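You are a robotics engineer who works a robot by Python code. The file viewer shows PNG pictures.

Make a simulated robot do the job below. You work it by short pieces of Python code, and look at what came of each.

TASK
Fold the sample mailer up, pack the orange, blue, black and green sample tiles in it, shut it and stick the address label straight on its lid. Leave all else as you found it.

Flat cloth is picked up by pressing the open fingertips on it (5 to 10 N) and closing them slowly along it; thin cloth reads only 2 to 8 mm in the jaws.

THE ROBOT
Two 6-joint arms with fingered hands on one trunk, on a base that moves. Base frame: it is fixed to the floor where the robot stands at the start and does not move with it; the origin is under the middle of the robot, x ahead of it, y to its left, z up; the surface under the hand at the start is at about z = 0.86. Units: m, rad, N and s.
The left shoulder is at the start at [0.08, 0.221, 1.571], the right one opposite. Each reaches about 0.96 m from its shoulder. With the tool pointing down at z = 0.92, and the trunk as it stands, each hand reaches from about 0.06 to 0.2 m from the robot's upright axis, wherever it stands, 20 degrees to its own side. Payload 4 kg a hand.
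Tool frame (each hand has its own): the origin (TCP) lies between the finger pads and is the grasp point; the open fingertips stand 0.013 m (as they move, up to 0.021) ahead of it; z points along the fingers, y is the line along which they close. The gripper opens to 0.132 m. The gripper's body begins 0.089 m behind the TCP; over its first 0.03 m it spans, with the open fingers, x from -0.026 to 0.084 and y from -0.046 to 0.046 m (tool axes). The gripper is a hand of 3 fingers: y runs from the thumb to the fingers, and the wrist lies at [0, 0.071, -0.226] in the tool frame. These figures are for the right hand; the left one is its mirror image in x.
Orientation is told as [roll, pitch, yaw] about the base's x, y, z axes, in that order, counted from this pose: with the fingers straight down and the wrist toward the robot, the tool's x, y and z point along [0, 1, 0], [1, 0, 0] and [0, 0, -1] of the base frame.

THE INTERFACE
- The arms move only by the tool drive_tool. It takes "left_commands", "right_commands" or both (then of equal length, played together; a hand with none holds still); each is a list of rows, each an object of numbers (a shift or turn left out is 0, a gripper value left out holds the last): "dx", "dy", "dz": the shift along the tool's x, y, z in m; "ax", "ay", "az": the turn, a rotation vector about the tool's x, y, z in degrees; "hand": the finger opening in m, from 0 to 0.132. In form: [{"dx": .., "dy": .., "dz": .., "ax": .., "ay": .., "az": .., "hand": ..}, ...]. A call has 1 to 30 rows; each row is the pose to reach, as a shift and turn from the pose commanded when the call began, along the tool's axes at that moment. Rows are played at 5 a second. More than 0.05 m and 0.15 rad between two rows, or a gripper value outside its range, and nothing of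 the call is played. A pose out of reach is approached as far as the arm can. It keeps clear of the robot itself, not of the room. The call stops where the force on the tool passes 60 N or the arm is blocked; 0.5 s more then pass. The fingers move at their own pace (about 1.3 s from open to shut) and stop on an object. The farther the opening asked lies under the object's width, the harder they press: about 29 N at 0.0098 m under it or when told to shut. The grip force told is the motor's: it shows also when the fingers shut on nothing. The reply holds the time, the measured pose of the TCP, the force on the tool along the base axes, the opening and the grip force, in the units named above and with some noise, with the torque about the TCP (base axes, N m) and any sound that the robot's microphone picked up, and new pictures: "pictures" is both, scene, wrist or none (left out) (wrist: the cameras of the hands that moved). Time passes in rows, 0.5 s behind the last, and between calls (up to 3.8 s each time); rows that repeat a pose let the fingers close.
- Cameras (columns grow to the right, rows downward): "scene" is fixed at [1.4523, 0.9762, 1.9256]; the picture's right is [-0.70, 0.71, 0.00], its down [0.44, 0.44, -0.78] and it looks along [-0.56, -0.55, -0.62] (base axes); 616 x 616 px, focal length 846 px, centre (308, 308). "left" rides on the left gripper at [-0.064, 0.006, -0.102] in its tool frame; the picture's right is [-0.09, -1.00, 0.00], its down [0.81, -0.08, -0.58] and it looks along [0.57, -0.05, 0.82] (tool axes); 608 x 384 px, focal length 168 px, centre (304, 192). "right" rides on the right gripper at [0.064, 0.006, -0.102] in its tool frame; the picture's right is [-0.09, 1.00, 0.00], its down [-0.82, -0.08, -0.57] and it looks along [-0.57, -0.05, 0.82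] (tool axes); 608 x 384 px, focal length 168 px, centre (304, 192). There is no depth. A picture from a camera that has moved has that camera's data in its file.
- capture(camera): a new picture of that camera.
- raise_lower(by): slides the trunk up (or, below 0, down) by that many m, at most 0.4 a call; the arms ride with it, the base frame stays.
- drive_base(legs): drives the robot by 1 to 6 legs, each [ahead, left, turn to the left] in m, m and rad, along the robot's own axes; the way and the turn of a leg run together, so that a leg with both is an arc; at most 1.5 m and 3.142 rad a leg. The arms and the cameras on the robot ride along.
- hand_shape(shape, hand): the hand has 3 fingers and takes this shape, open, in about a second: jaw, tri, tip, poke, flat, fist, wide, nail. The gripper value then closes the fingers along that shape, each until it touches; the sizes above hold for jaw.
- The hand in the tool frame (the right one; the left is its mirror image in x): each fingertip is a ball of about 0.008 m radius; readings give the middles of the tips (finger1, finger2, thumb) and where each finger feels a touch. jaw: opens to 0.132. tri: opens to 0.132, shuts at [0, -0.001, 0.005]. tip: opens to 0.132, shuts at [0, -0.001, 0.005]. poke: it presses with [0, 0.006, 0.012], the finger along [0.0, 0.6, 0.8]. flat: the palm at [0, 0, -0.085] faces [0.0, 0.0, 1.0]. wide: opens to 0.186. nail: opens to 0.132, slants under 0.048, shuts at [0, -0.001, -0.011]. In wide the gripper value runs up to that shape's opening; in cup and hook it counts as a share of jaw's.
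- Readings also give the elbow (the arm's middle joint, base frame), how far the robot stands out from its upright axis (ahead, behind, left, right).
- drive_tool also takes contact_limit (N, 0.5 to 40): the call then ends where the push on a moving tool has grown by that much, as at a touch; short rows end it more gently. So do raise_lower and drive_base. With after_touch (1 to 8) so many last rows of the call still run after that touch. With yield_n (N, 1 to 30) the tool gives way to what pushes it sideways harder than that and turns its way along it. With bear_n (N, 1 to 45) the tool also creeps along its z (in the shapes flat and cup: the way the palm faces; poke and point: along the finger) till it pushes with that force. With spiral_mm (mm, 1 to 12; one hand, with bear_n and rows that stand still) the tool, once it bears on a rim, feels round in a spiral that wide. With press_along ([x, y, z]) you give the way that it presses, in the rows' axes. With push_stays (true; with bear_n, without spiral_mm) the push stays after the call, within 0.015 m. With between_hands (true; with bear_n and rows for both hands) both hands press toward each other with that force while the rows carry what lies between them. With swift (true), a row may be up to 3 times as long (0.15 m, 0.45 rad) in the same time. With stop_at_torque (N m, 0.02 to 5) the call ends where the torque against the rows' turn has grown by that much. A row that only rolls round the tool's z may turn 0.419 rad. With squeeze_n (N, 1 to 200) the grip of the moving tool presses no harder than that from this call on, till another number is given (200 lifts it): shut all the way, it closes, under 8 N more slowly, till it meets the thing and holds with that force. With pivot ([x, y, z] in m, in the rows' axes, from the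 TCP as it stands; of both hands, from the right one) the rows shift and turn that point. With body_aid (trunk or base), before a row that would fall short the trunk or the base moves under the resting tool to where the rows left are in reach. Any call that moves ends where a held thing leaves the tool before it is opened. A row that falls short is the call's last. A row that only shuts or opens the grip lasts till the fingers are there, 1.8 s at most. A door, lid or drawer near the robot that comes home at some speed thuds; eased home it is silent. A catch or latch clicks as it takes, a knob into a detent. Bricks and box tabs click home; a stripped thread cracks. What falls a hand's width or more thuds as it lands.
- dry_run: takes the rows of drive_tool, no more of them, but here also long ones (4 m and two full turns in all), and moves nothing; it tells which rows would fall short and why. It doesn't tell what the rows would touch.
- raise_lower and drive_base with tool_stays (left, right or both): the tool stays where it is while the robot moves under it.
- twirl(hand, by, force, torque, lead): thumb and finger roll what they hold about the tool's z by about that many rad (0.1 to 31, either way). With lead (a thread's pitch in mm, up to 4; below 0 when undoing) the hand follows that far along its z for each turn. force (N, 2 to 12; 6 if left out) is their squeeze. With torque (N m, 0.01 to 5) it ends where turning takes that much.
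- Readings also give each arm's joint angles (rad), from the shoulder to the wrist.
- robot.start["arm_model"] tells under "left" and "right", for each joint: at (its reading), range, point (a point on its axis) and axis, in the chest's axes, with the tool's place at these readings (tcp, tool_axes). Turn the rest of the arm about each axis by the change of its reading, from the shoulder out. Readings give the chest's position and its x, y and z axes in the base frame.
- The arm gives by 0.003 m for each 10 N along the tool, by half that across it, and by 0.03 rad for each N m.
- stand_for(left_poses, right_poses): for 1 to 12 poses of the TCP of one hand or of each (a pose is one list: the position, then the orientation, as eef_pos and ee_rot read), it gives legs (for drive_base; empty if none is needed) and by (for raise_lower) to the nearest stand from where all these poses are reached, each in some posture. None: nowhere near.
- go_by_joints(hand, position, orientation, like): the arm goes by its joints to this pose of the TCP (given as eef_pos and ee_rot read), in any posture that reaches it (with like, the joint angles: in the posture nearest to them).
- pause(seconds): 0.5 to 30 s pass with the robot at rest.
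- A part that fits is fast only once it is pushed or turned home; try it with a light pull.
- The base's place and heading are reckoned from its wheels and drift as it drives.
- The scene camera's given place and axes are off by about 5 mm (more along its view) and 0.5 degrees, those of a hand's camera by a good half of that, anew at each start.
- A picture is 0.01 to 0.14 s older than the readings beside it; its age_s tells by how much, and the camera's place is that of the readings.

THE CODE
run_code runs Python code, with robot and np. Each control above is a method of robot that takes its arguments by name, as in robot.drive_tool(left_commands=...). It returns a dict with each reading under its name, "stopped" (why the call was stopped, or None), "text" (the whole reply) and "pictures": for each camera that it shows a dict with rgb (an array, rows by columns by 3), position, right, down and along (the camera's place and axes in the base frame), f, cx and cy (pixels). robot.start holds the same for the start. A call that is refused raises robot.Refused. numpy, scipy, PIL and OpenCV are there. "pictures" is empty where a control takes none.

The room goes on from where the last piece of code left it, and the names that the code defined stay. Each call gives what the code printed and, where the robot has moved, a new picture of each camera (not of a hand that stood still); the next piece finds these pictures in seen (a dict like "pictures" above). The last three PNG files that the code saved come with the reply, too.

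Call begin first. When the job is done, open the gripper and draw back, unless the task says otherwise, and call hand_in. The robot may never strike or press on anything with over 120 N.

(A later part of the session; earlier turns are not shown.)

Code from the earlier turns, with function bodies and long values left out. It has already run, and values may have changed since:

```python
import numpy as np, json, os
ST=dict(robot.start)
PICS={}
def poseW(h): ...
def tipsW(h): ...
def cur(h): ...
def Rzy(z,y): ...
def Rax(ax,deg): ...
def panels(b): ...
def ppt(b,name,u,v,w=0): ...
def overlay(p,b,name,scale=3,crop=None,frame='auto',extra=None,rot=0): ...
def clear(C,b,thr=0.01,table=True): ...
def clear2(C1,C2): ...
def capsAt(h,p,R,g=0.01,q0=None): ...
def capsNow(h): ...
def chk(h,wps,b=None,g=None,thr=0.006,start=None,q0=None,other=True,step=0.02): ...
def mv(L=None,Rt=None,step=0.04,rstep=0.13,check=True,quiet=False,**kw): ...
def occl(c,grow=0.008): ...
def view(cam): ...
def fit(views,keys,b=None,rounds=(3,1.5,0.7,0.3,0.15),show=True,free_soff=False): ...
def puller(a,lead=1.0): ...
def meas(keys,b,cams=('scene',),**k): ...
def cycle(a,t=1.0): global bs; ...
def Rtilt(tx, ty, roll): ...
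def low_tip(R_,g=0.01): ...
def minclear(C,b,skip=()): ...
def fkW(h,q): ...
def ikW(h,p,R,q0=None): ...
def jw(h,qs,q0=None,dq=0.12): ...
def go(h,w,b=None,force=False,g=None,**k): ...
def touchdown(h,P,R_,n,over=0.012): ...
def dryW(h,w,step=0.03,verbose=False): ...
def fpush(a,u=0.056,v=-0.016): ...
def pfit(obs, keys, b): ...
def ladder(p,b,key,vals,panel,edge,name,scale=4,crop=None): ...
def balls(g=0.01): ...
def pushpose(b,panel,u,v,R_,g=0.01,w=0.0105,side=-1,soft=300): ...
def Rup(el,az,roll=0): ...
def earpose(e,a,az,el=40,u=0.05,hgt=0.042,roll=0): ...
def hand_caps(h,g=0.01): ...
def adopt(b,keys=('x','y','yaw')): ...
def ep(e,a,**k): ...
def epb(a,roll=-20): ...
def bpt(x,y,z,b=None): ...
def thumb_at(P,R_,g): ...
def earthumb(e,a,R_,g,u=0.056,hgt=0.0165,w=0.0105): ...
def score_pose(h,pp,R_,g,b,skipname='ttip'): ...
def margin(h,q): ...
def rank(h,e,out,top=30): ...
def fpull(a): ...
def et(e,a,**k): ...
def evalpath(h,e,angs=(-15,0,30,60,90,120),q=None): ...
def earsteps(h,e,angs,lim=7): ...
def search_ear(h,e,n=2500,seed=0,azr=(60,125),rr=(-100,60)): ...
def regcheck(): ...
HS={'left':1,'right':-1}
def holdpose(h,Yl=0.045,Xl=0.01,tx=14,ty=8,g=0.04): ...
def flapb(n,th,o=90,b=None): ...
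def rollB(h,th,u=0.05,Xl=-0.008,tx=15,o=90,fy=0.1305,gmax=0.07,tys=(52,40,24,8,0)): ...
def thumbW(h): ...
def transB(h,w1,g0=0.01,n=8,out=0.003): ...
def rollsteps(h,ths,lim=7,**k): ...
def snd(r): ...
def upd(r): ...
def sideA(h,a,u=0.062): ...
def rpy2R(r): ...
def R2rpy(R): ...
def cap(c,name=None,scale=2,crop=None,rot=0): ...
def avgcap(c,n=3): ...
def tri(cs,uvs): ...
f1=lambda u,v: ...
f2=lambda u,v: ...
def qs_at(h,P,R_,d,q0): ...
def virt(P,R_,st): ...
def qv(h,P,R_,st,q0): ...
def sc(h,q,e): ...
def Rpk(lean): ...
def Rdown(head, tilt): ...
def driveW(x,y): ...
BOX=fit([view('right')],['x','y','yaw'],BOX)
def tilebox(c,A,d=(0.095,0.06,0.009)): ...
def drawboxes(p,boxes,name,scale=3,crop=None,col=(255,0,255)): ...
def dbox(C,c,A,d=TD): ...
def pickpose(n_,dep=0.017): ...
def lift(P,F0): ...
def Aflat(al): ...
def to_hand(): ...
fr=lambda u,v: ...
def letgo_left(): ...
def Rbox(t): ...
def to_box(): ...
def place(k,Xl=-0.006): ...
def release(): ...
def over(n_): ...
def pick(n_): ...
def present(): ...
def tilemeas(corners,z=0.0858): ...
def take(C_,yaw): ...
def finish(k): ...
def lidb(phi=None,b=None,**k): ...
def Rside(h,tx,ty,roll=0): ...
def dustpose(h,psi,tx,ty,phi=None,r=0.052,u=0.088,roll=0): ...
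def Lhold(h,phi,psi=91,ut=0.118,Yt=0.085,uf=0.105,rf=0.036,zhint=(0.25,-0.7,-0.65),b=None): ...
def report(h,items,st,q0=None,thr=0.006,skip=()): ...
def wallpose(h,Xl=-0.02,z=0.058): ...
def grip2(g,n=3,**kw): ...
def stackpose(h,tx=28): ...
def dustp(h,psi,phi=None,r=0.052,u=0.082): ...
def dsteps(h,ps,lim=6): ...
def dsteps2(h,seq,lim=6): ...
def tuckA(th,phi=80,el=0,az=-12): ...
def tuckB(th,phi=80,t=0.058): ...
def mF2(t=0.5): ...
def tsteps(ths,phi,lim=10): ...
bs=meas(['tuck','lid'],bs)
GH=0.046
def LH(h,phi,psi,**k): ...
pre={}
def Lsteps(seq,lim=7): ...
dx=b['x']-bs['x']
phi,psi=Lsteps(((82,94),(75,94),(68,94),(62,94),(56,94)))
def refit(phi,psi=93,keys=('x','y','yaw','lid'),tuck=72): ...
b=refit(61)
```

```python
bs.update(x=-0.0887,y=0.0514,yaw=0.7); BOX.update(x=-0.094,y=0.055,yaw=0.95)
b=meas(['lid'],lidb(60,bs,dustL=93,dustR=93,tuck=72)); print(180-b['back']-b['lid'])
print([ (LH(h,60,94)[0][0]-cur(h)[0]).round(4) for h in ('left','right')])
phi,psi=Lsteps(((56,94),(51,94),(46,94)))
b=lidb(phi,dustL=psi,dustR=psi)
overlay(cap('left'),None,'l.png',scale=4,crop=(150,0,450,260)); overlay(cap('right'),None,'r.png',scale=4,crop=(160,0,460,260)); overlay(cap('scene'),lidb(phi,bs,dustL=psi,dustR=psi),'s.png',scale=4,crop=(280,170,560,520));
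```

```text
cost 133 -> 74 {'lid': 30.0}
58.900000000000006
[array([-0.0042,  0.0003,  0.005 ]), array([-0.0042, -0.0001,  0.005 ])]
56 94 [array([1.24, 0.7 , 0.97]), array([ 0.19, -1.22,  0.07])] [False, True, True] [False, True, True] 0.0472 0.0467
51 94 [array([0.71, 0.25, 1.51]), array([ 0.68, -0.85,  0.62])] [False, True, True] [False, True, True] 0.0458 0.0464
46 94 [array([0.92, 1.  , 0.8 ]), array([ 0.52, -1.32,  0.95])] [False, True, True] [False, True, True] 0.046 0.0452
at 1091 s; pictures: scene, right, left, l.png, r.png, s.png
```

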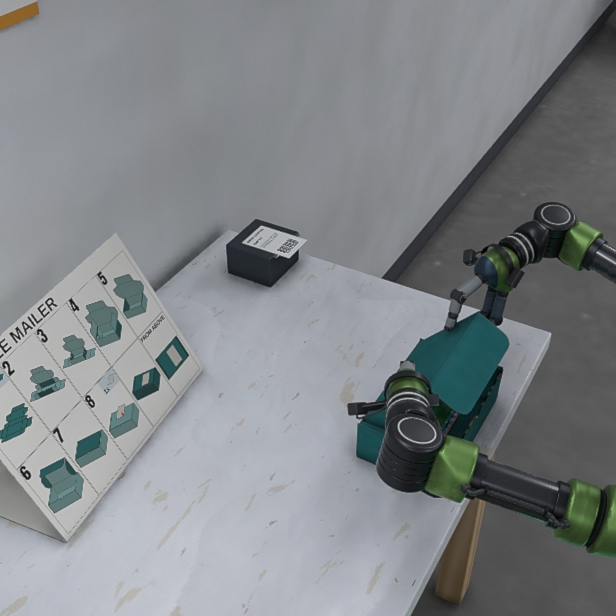

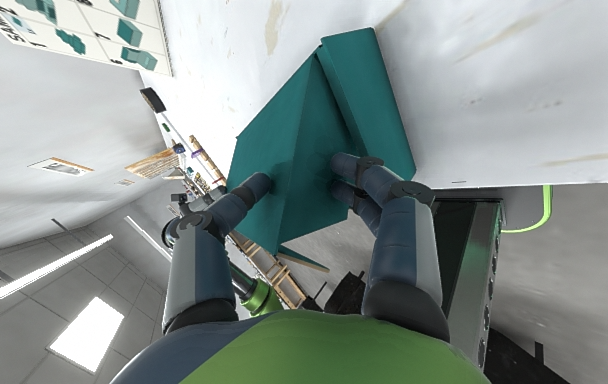

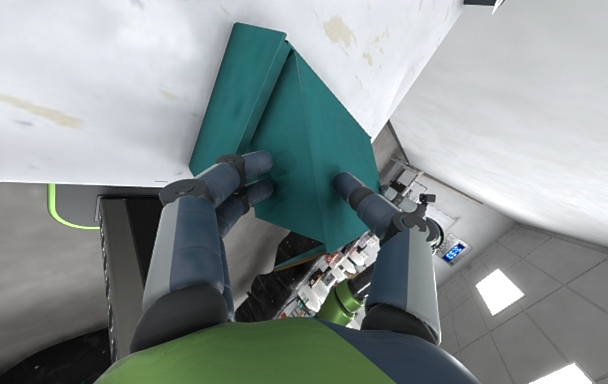

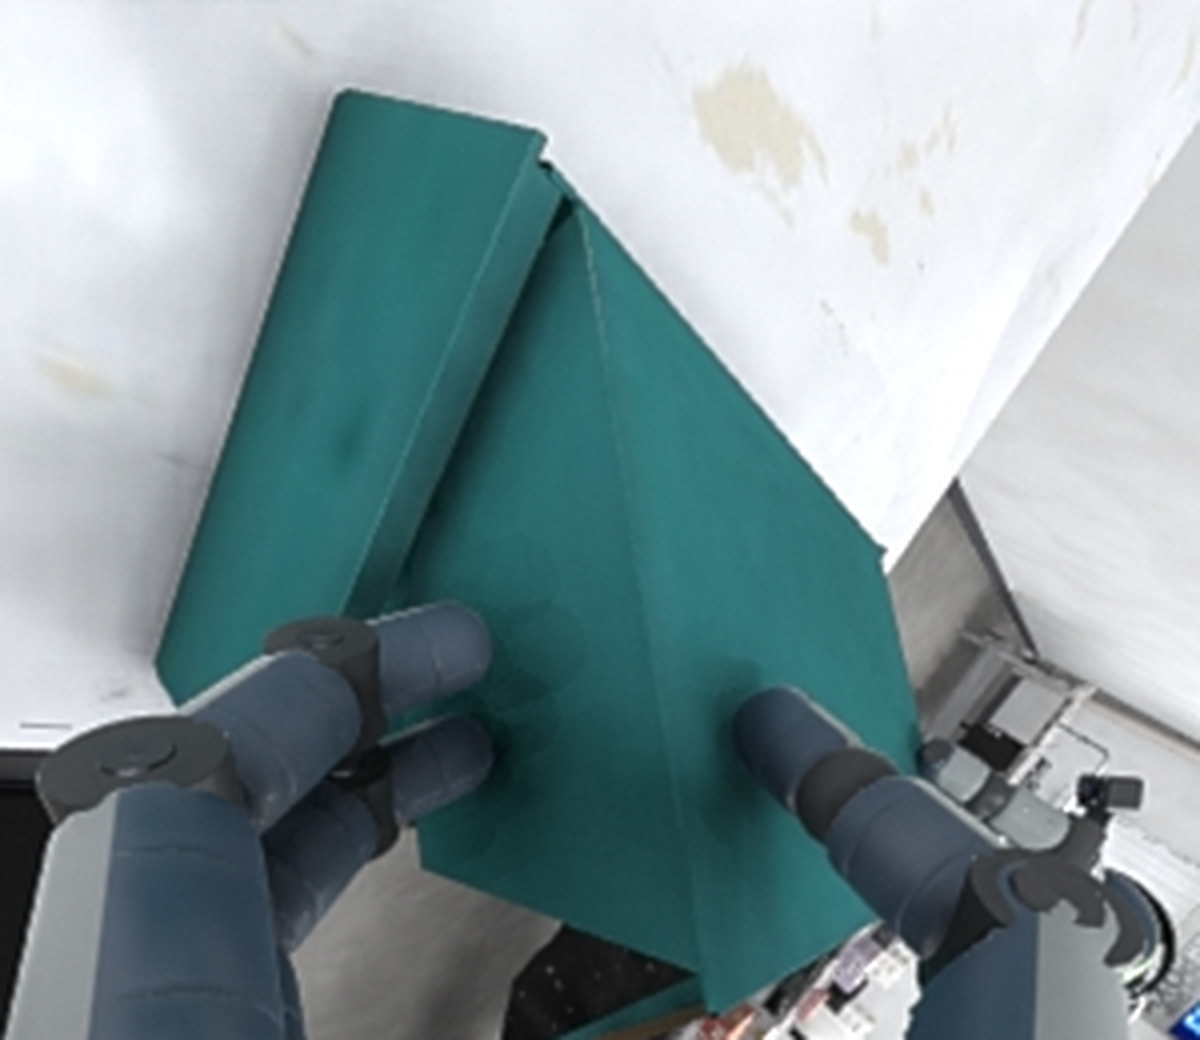

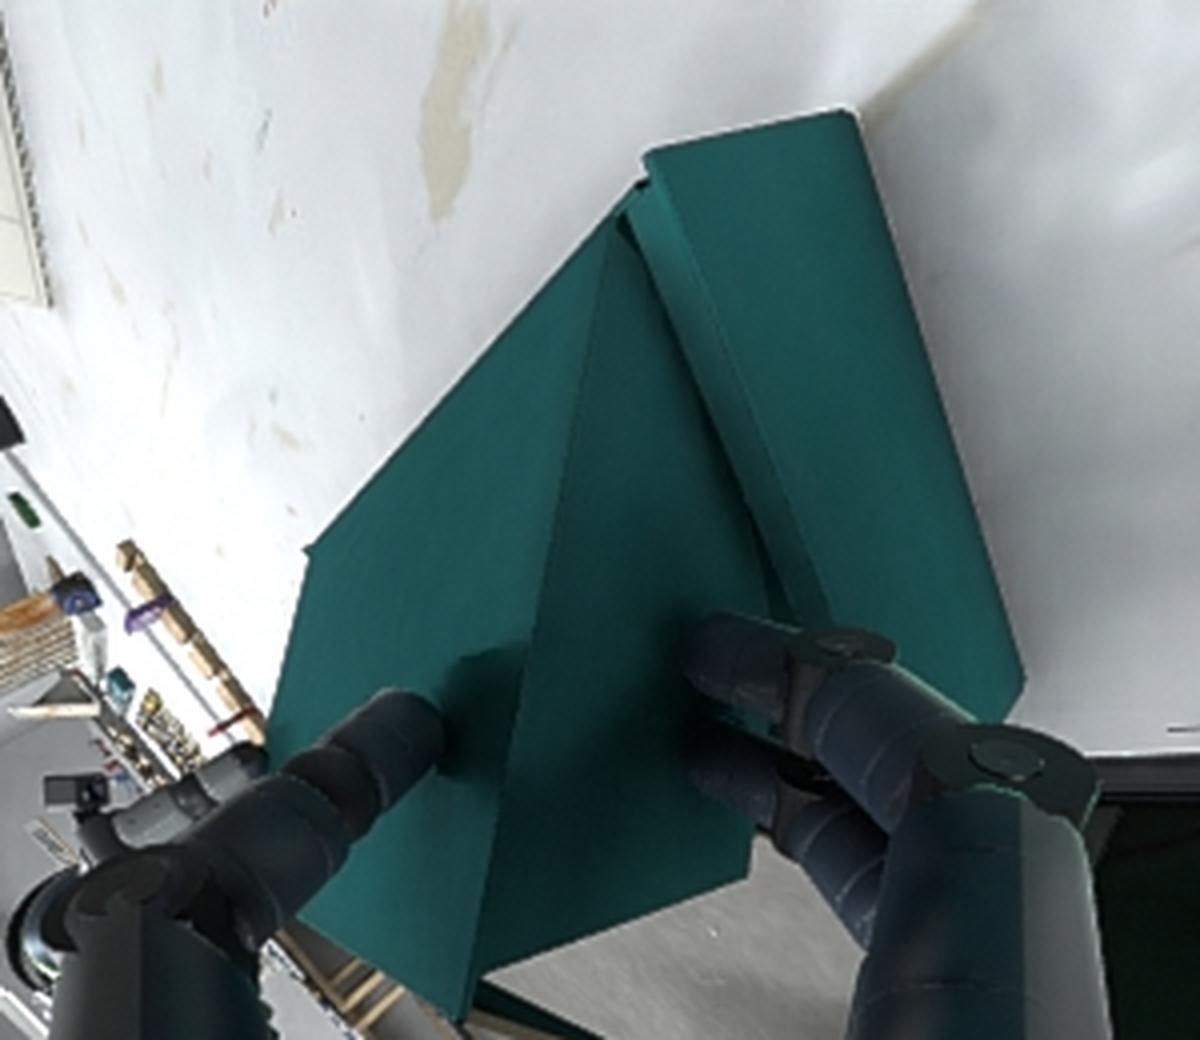

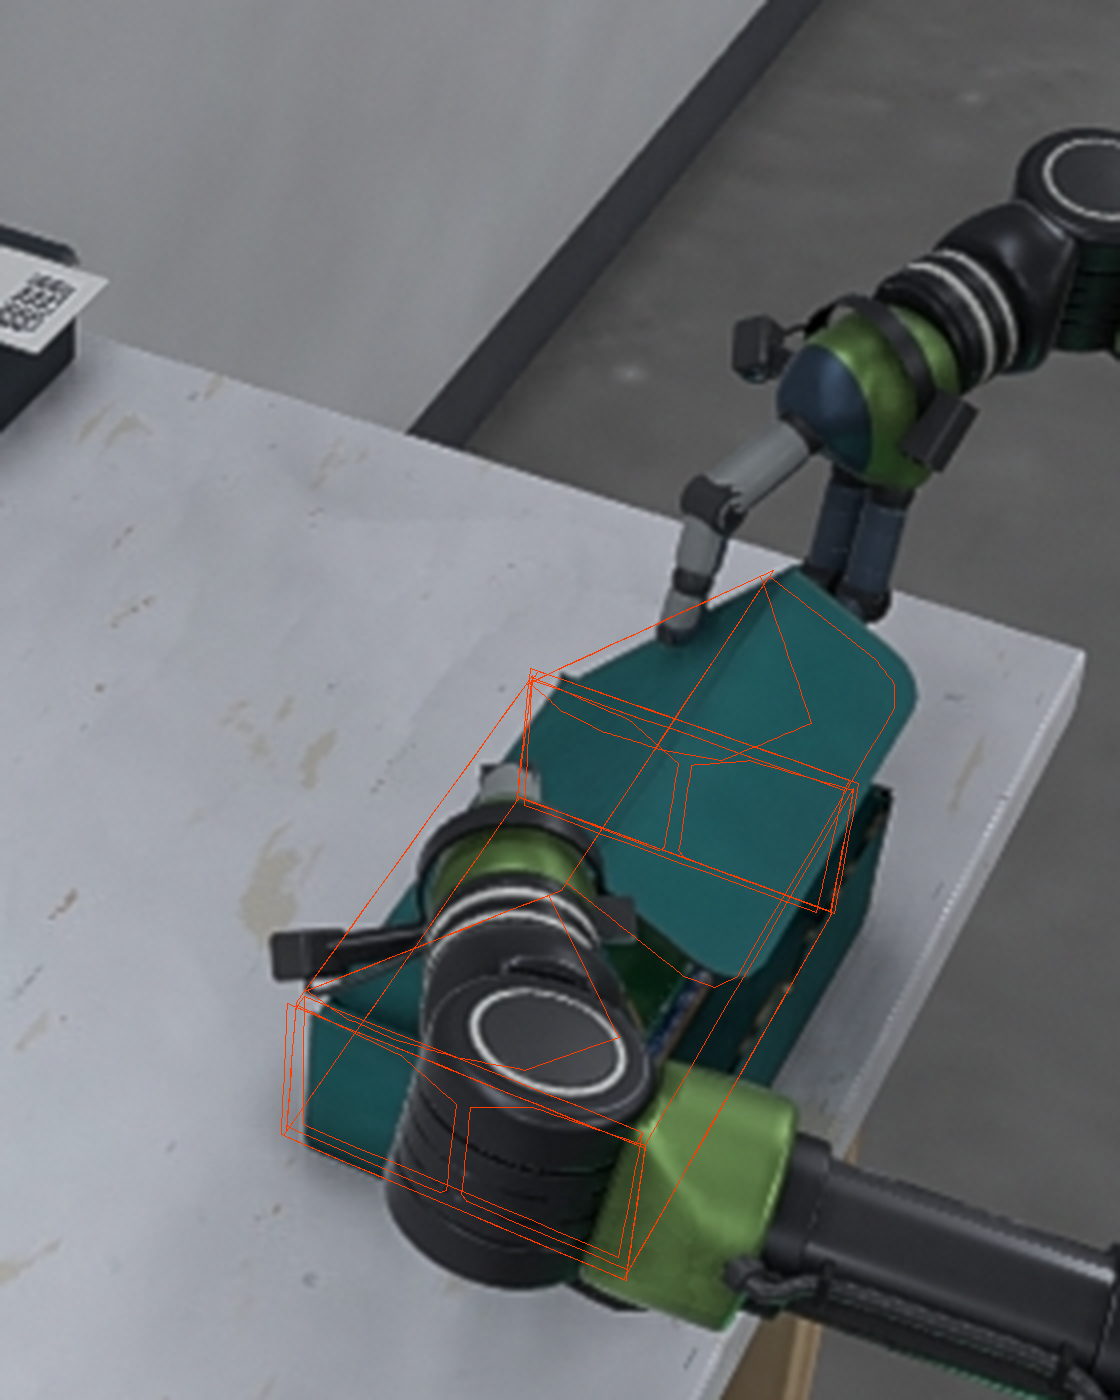

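```python
phi,psi=Lsteps(((41,94),(36,94),(32,94),(29,94)))
bs['x']=-0.0997
b=meas(['lid','x'],lidb(33,bs,dustL=92,dustR=92,tuck=72)); print(180-b['back']-b['lid'])
overlay(cap('left'),None,'l.png',scale=4,crop=(150,0,450,260)); overlay(cap('right'),None,'r.png',scale=4,crop=(160,0,460,260)); overlay(PICS['scene'],b,'s.png',scale=4,crop=(280,170,560,520));
```

```text
41 94 [array([0.39, 1.1 , 1.05]), array([ 0.26, -0.53,  0.33])] [False, True, True] [False, True, True] 0.0459 0.0466
36 94 [array([0.46, 0.96, 0.98]), array([ 0.72, -0.62,  0.94])] [False, True, True] [False, True, True] 0.0462 0.0463
32 94 [array([-0.4 ,  1.51,  0.68]), array([ 1.03, -1.54,  0.95])] [False, True, True] [False, True, True] 0.0459 0.0461
29 94 [array([1.5 , 0.81, 0.64]), array([-0.02, -1.42,  2.08])] [False, True, True] [False, True, True] 0.0467 0.0465
cost 420 -> 40 {'lid': 58.2, 'x': -0.1021}
30.699999999999996
at 1098 s; pictures: scene, right, left, l.png, r.png, s.png
```

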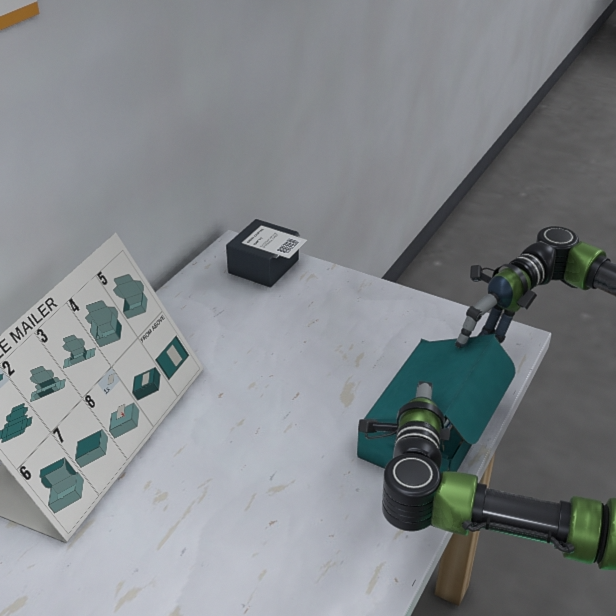

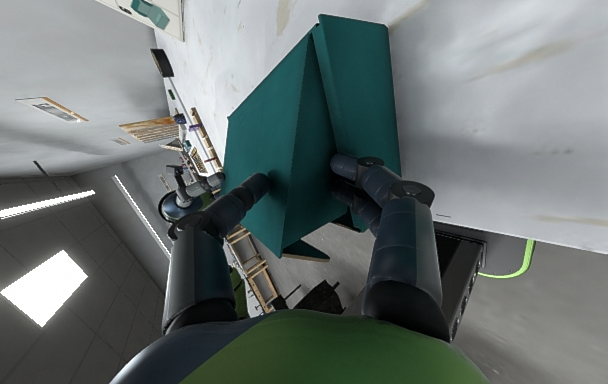

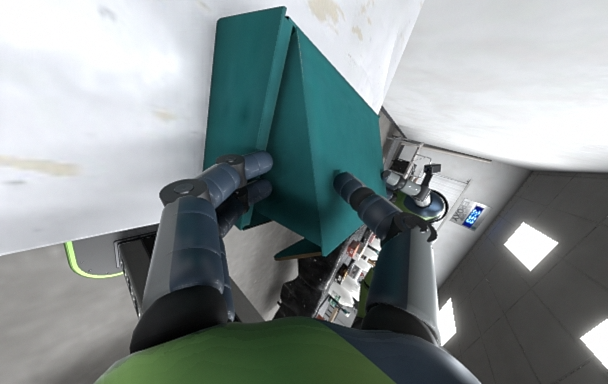

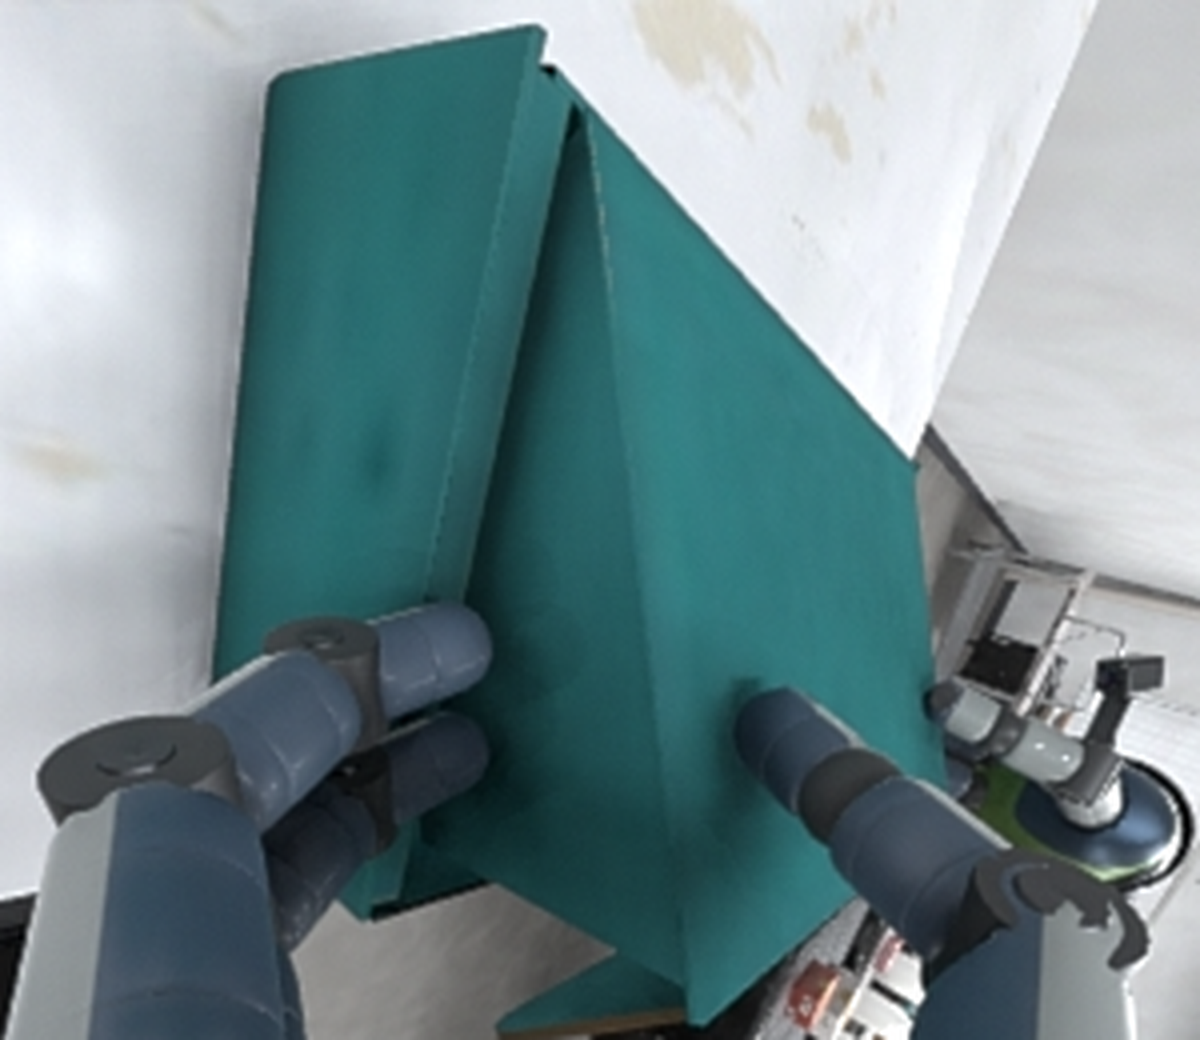

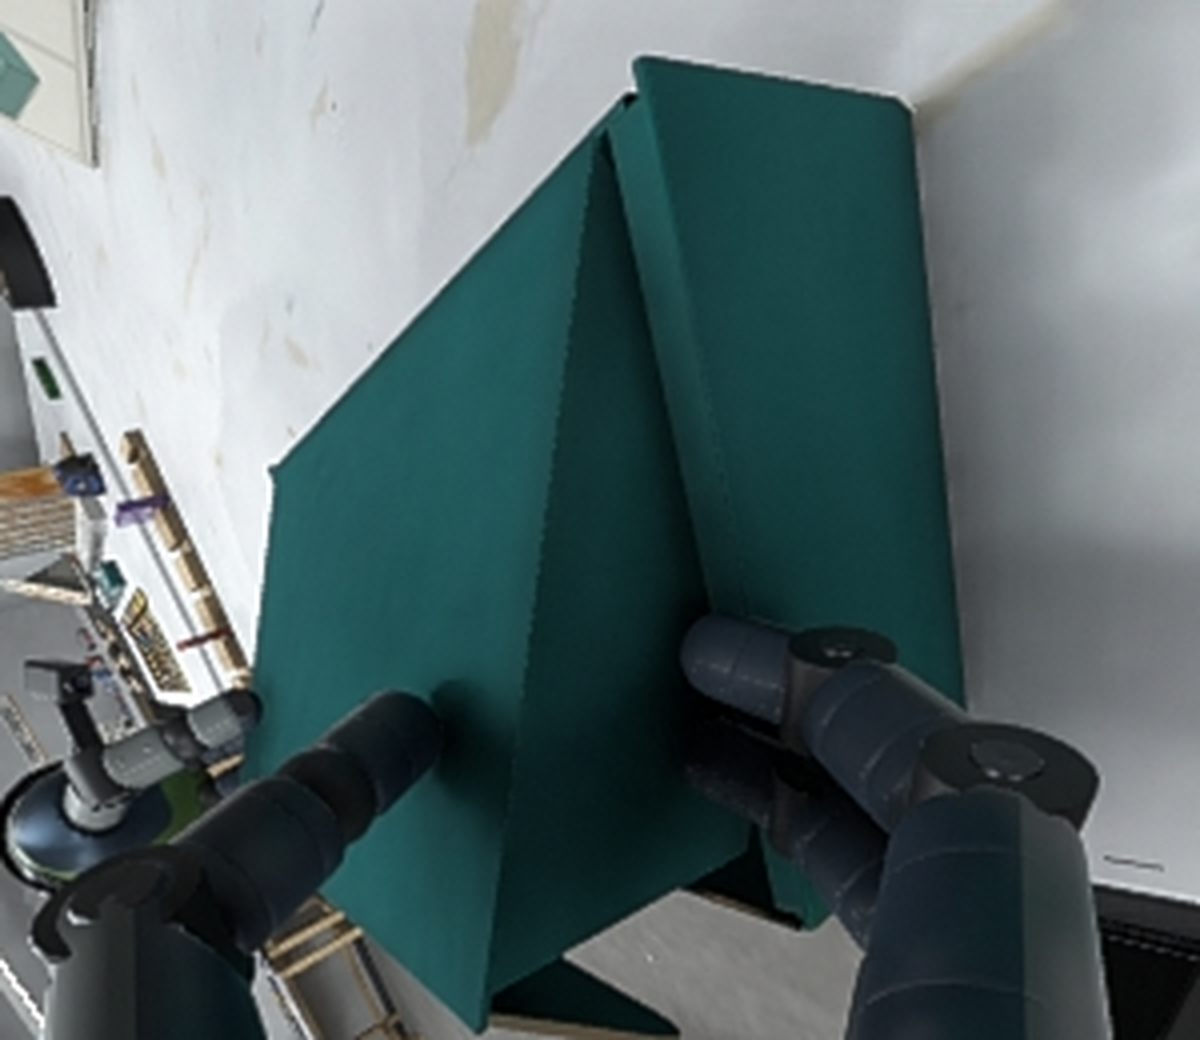

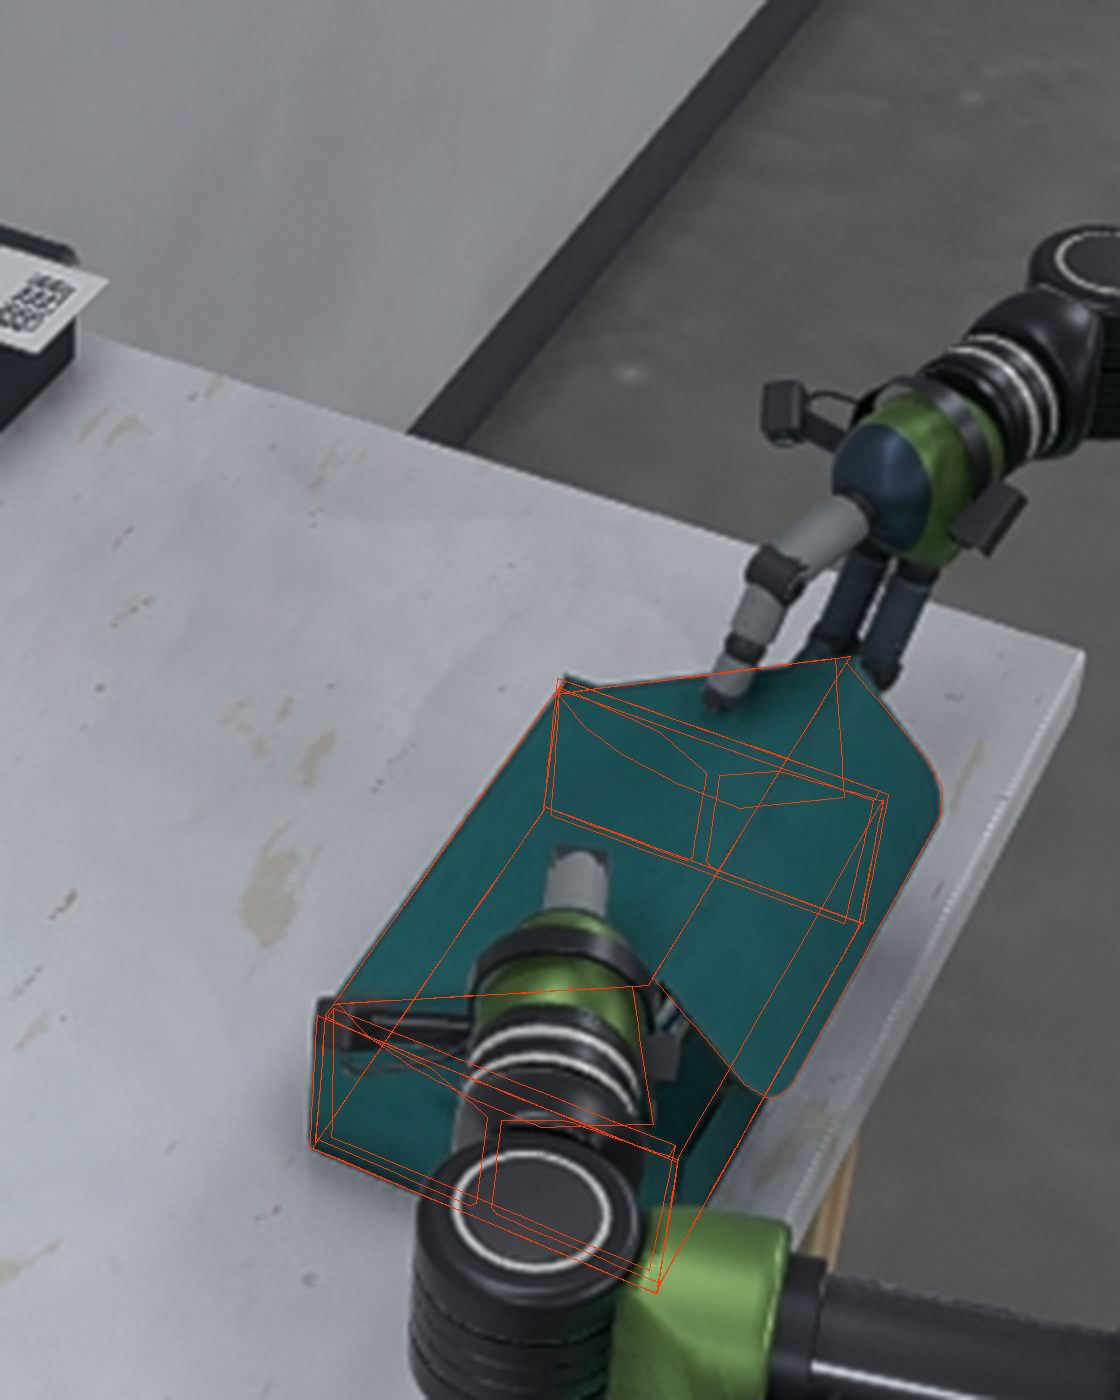

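```python
bs.update(x=-0.1021); BOX.update(x=-0.1075); BOX.update(lid=58.2,dustL=91,dustR=91,tuck=72); bs.update(lid=58.2,dustL=91,dustR=91,tuck=72)
def FH(phi,th,t=0.042,g=0.042,lean=25,Yl=0.0,off=0.0):
    b=lidb(phi,tuck=th); Ct=ppt(b,'tuck',t,Yl,-0.0105-off); nl=panels(b)['lid'][0][:3,2]
    def mk(uf):
        Cf=ppt(b,'lid',uf,Yl,-0.0105-off); Cm=Cf.copy()
        for it in range(4):
            y=(Cm-Ct)/np.linalg.norm(Cm-Ct); z0=np.cross(Rax([0,0,1],BOX['yaw'])@np.array([0,1.0,0]),y); z0/=np.linalg.norm(z0)
            z=np.cos(np.radians(lean))*z0+np.sin(np.radians(lean))*(Rax([0,0,1],BOX['yaw'])@np.array([0,1.0,0]))
            R_=Rzy(z,y); Cm=Cf-nl*0.012*abs(R_[:,0]@nl)
        return R_,np.linalg.norm(Cm-Ct)-0.017
    lo,hi=0.08,0.15
    for i in range(16):
        m=(lo+hi)/2
        if mk(m)[1]>g: lo=m
        else: hi=m
    R_=mk(m)[0]; return (*thumb_at(Ct,R_,g),g),b,m
for lean in (0,25,45):
    q=np.array([0,0,0,1.7,0.3,-1.6,0.2]); print('lean',lean)
    for phi,th in ((32,70),(32,90),(32,109),(23,107)):
        w,b,uf=FH(phi,th,lean=lean); C,q,e=capsAt('right',*w,q); print('  ',phi,th,'uf',round(uf,3),'z',w[1][:,2].round(2),round(e,3),q.round(2),clear(C,b,0.005),clear2(C,capsNow('left')))
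```

```text
lean 0
   32 70 uf 0.136 z [ 0.34  0.01 -0.94] 0.058 [-0.55 -0.01  0.    1.98  0.19 -2.01  0.66] {'lid': ('ftip', 0.0), 'tuck': ('ttip', 0.001)} ('ftip', 'ttip', 0.059)
   32 90 uf 0.132 z [ 0.51  0.01 -0.86] 0.024 [-0.59 -0.01  0.    1.99  0.09 -2.01  0.64] {'lid': ('ftip', 0.001), 'tuck': ('ttip', 0.001)} ('ftip', 'ttip', 0.057)
   32 109 uf 0.12 z [ 0.55  0.01 -0.84] 0.014 [-0.59  0.02  0.    1.95  0.06 -2.01  0.62] {'lid': ('ftip', 0.001), 'tuck': ('ttip', 0.001)} ('ftip', 'ttip', 0.054)
   23 107 uf 0.121 z [ 0.68  0.01 -0.74] 0.0 [-0.65 -0.06  0.    1.97 -0.03 -1.88  0.64] {'lid': ('ftip', 0.001), 'tuck': ('ttip', 0.001)} ('ftip', 'ttip', 0.055)
lean 25
   32 70 uf 0.14 z [ 0.37  0.43 -0.82] 0.024 [-0.33 -0.05  0.    2.03  0.48 -2.01  0.32] {'lid': ('ftip', 0.0), 'tuck': ('ttip', 0.001)} ('ftip', 'tmid', 0.064)
   32 90 uf 0.136 z [ 0.52  0.43 -0.74] 0.0 [-0.35 -0.08  0.    2.06  0.38 -1.96  0.23] {'lid': ('ftip', 0.001), 'tuck': ('ttip', 0.001)} ('ftip', 'ttip', 0.062)
   32 109 uf 0.124 z [ 0.55  0.43 -0.72] 0.0 [-0.35 -0.08  0.    2.03  0.36 -1.89  0.2 ] {'lid': ('ftip', 0.001), 'tuck': ('ttip', 0.001)} ('ftip', 'ttip', 0.057)
   23 107 uf 0.126 z [ 0.66  0.43 -0.62] 0.0 [-0.4  -0.21  0.    2.05  0.27 -1.64  0.14] {'lid': ('ftip', 0.001), 'tuck': ('ttip', 0.001)} ('ftip', 'ttip', 0.059)
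lean 45
   32 70 uf 0.142 z [ 0.31  0.71 -0.63] 0.011 [-0.15 -0.06  0.    1.94  0.72 -2.01 -0.01] {'lid': ('ftip', 0.001), 'tuck': ('ttip', 0.001)} ('ftip', 'tmid', 0.068)
   32 90 uf 0.138 z [ 0.42  0.71 -0.56] 0.0 [-0.15 -0.1   0.    1.97  0.63 -1.9  -0.16] {'lid': ('ftip', 0.001), 'tuck': ('ttip', 0.001)} ('ftip', 'tmid', 0.067)
   32 109 uf 0.126 z [ 0.45  0.71 -0.54] 0.0 [-0.15 -0.1   0.    1.93  0.62 -1.85 -0.2 ] {'lid': ('ftip', 0.001), 'tuck': ('ttip', 0.001)} ('ftip', 'ttip', 0.061)
   23 107 uf 0.128 z [ 0.53  0.72 -0.46] 0.0 [-0.17 -0.2   0.    1.94  0.56 -1.63 -0.33] {'lid': ('ftip', 0.001), 'tuck': ('ttip', 0.001)} ('ftip', 'ttip', 0.063)
at 1098 s; pictures: none, as the robot has not moved
```

```python
import inspect
from PIL import Image
for c in ['scene','left','right']:
    p=cap(c)
    im=Image.fromarray(p['rgb']) 
    if c=='scene': im=im.crop((240,120,600,560)).resize((1080,1320),Image.LANCZOS)
    else: im=im.resize((1216,768),Image.LANCZOS)
    im.save(f'/tmp/{c}.png')
for h in ['left','right']: print(h,poseW(h)[0].round(4),poseW(h)[1].round(2),tipsW(h))
print({k:v for k,v in ST.items() if k not in('pictures','text','arm_model')})
```

```text
left [-0.1257  0.1584  0.1161] [[-0.94 -0.2   0.26]
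 [-0.33  0.62 -0.71]
 [-0.02 -0.76 -0.65]] [[-0.11917652  0.17819092  0.09012146]
 [-0.14184073  0.17034786  0.08901252]
 [-0.11861094  0.13560592  0.13754358]]
right [-0.1242 -0.0501  0.1165] [[ 0.95 -0.19  0.24]
 [-0.3  -0.63  0.72]
 [ 0.02 -0.76 -0.65]] [[-0.11739069 -0.06956318  0.08970882]
 [-0.14057539 -0.06164971  0.08902563]
 [-0.11683488 -0.02607871  0.13894348]]
{'stopped': None, 'time_s': 1098.1, 'left_eef_pos': [0.6849, 0.467, 0.9761], 'left_ee_rot': [-0.03, 0.861, 0.574], 'left_force': [-0.1, -1.5, 0.5], 'left_torque': [0.01, -0.01, 0.02], 'left_finger_gap': 0.0467, 'left_grip_force': 0.1, 'left_shape': 'jaw', 'left_fingertips': [[-0.0122, 0.0307, 0.0045], [0.0118, 0.0312, 0.0049], [0.0003, -0.0318, 0.0041]], 'left_joint angles': [0.227, -0.061, 0.0, 1.616, 1.56, -1.48, 1.534], 'left_elbow': [0.6967, 0.8898, 1.1138], 'right_eef_pos': [0.484, 0.4114, 0.9765], 'right_ee_rot': [0.023, 0.86, 3.114], 'right_force': [-1.6, -0.7, 1.9], 'right_torque': [0.04, 0.04, 0.06], 'right_finger_gap': 0.0465, 'right_grip_force': 0.1, 'right_shape': 'jaw', 'right_fingertips': [[0.012, 0.0312, 0.0051], [-0.0125, 0.0311, 0.0057], [0.0001, -0.0334, 0.0044]], 'right_joint angles': [0.276, -0.054, 0.0, 1.607, 1.559, -1.52, 1.536], 'right_elbow': [0.2688, 0.7622, 1.1171], 'trunk travel left (down, up)': [-0.744, 0.096], 'robot x, y, heading': [0.4549, 0.9193, -1.291], 'stands out': [0.553, 0.29, 0.35, 0.368], 'chest position': [0.4571, 0.918, 1.4905], 'chest axes': [[0.2773, -0.9608, -0.0016], [0.9608, 0.2773, 0.0001], [0.0004, -0.0016, 1.0]], "left joints allow a turn about the tool's z of": [0.873, -1.222], 'left_mean force': [1.17, -1.24, 0.64], 'right_mean force': [-1.38, -0.35, 2.08], "right joints allow a turn about the tool's z of": [1.222, -0.873], 'left_touch': [None, [0.0161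, 0.031, 0.0138], [0.0042, -0.0258, 0.007]], 'stopped in row 6 (left hand)': "the force on the tool changed by as much as was asked; the commanded pose now lies on the row's line, as far along as the tool got", 'stopped in row 4 (left hand)': 'the held thing left the tool; the commanded pose is now the measured one', 'right_touch': [None, [-0.0155, 0.0323, 0.0122], [-0.0044, -0.027, 0.0088]], 'stopped in row 5 (right hand)': "the force on the tool changed by as much as was asked; the commanded pose now lies on the row's line, as far along as the tool got", 'left_still pressing with': 15, 'stopped in row 2 (left hand)': "the force on the tool changed by as much as was asked; the commanded pose now lies on the row's line, as far along as the tool got", 'right hand out of reach, approached as far as the arm can': "row 3 (row 3: the arm would meet the robot's body; short by 0.024 m and 0.052 rad)", 'stopped in row 3 (left hand)': "the force on the tool changed by as much as was asked; the commanded pose now lies on the row's line, as far along as the tool got", 'stopped in row 6 (right hand)': "the force on the tool changed by as much as was asked; the commanded pose now lies on the row's line, as far along as the tool got", 'stopped in row 4 (right hand)': "the force on the tool changed by as much as was asked; the commanded pose now lies on the row's line, as far along as the tool got", 'right_still pressing with': 15, 'stopped in row 3 (right hand)': 'the held thing left the tool; the commanded pose is now the measured one', 'heard': 'click, click, click, click', 'stopped in row 5 (left hand)': "the force on the tool changed by as much as was asked; the commanded pose now lies on the row's line, as far along as the tool got", 'stopped in row 7 (right hand)': "the force on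 the tool changed by as much as was asked; the commanded pose now lies on the row's line, as far along as the tool got", 'stopped in row 9 (right hand)': "the force on the tool changed by as much as was asked; the commanded pose now lies on the row's line, as far along as the tool got", 'stopped in row 8 (right hand)': "the force on the tool changed by as much as was asked; the commanded pose now lies on the row's line, as far along as the tool got"}
at 1098 s; pictures: scene.png, left.png, right.png
```

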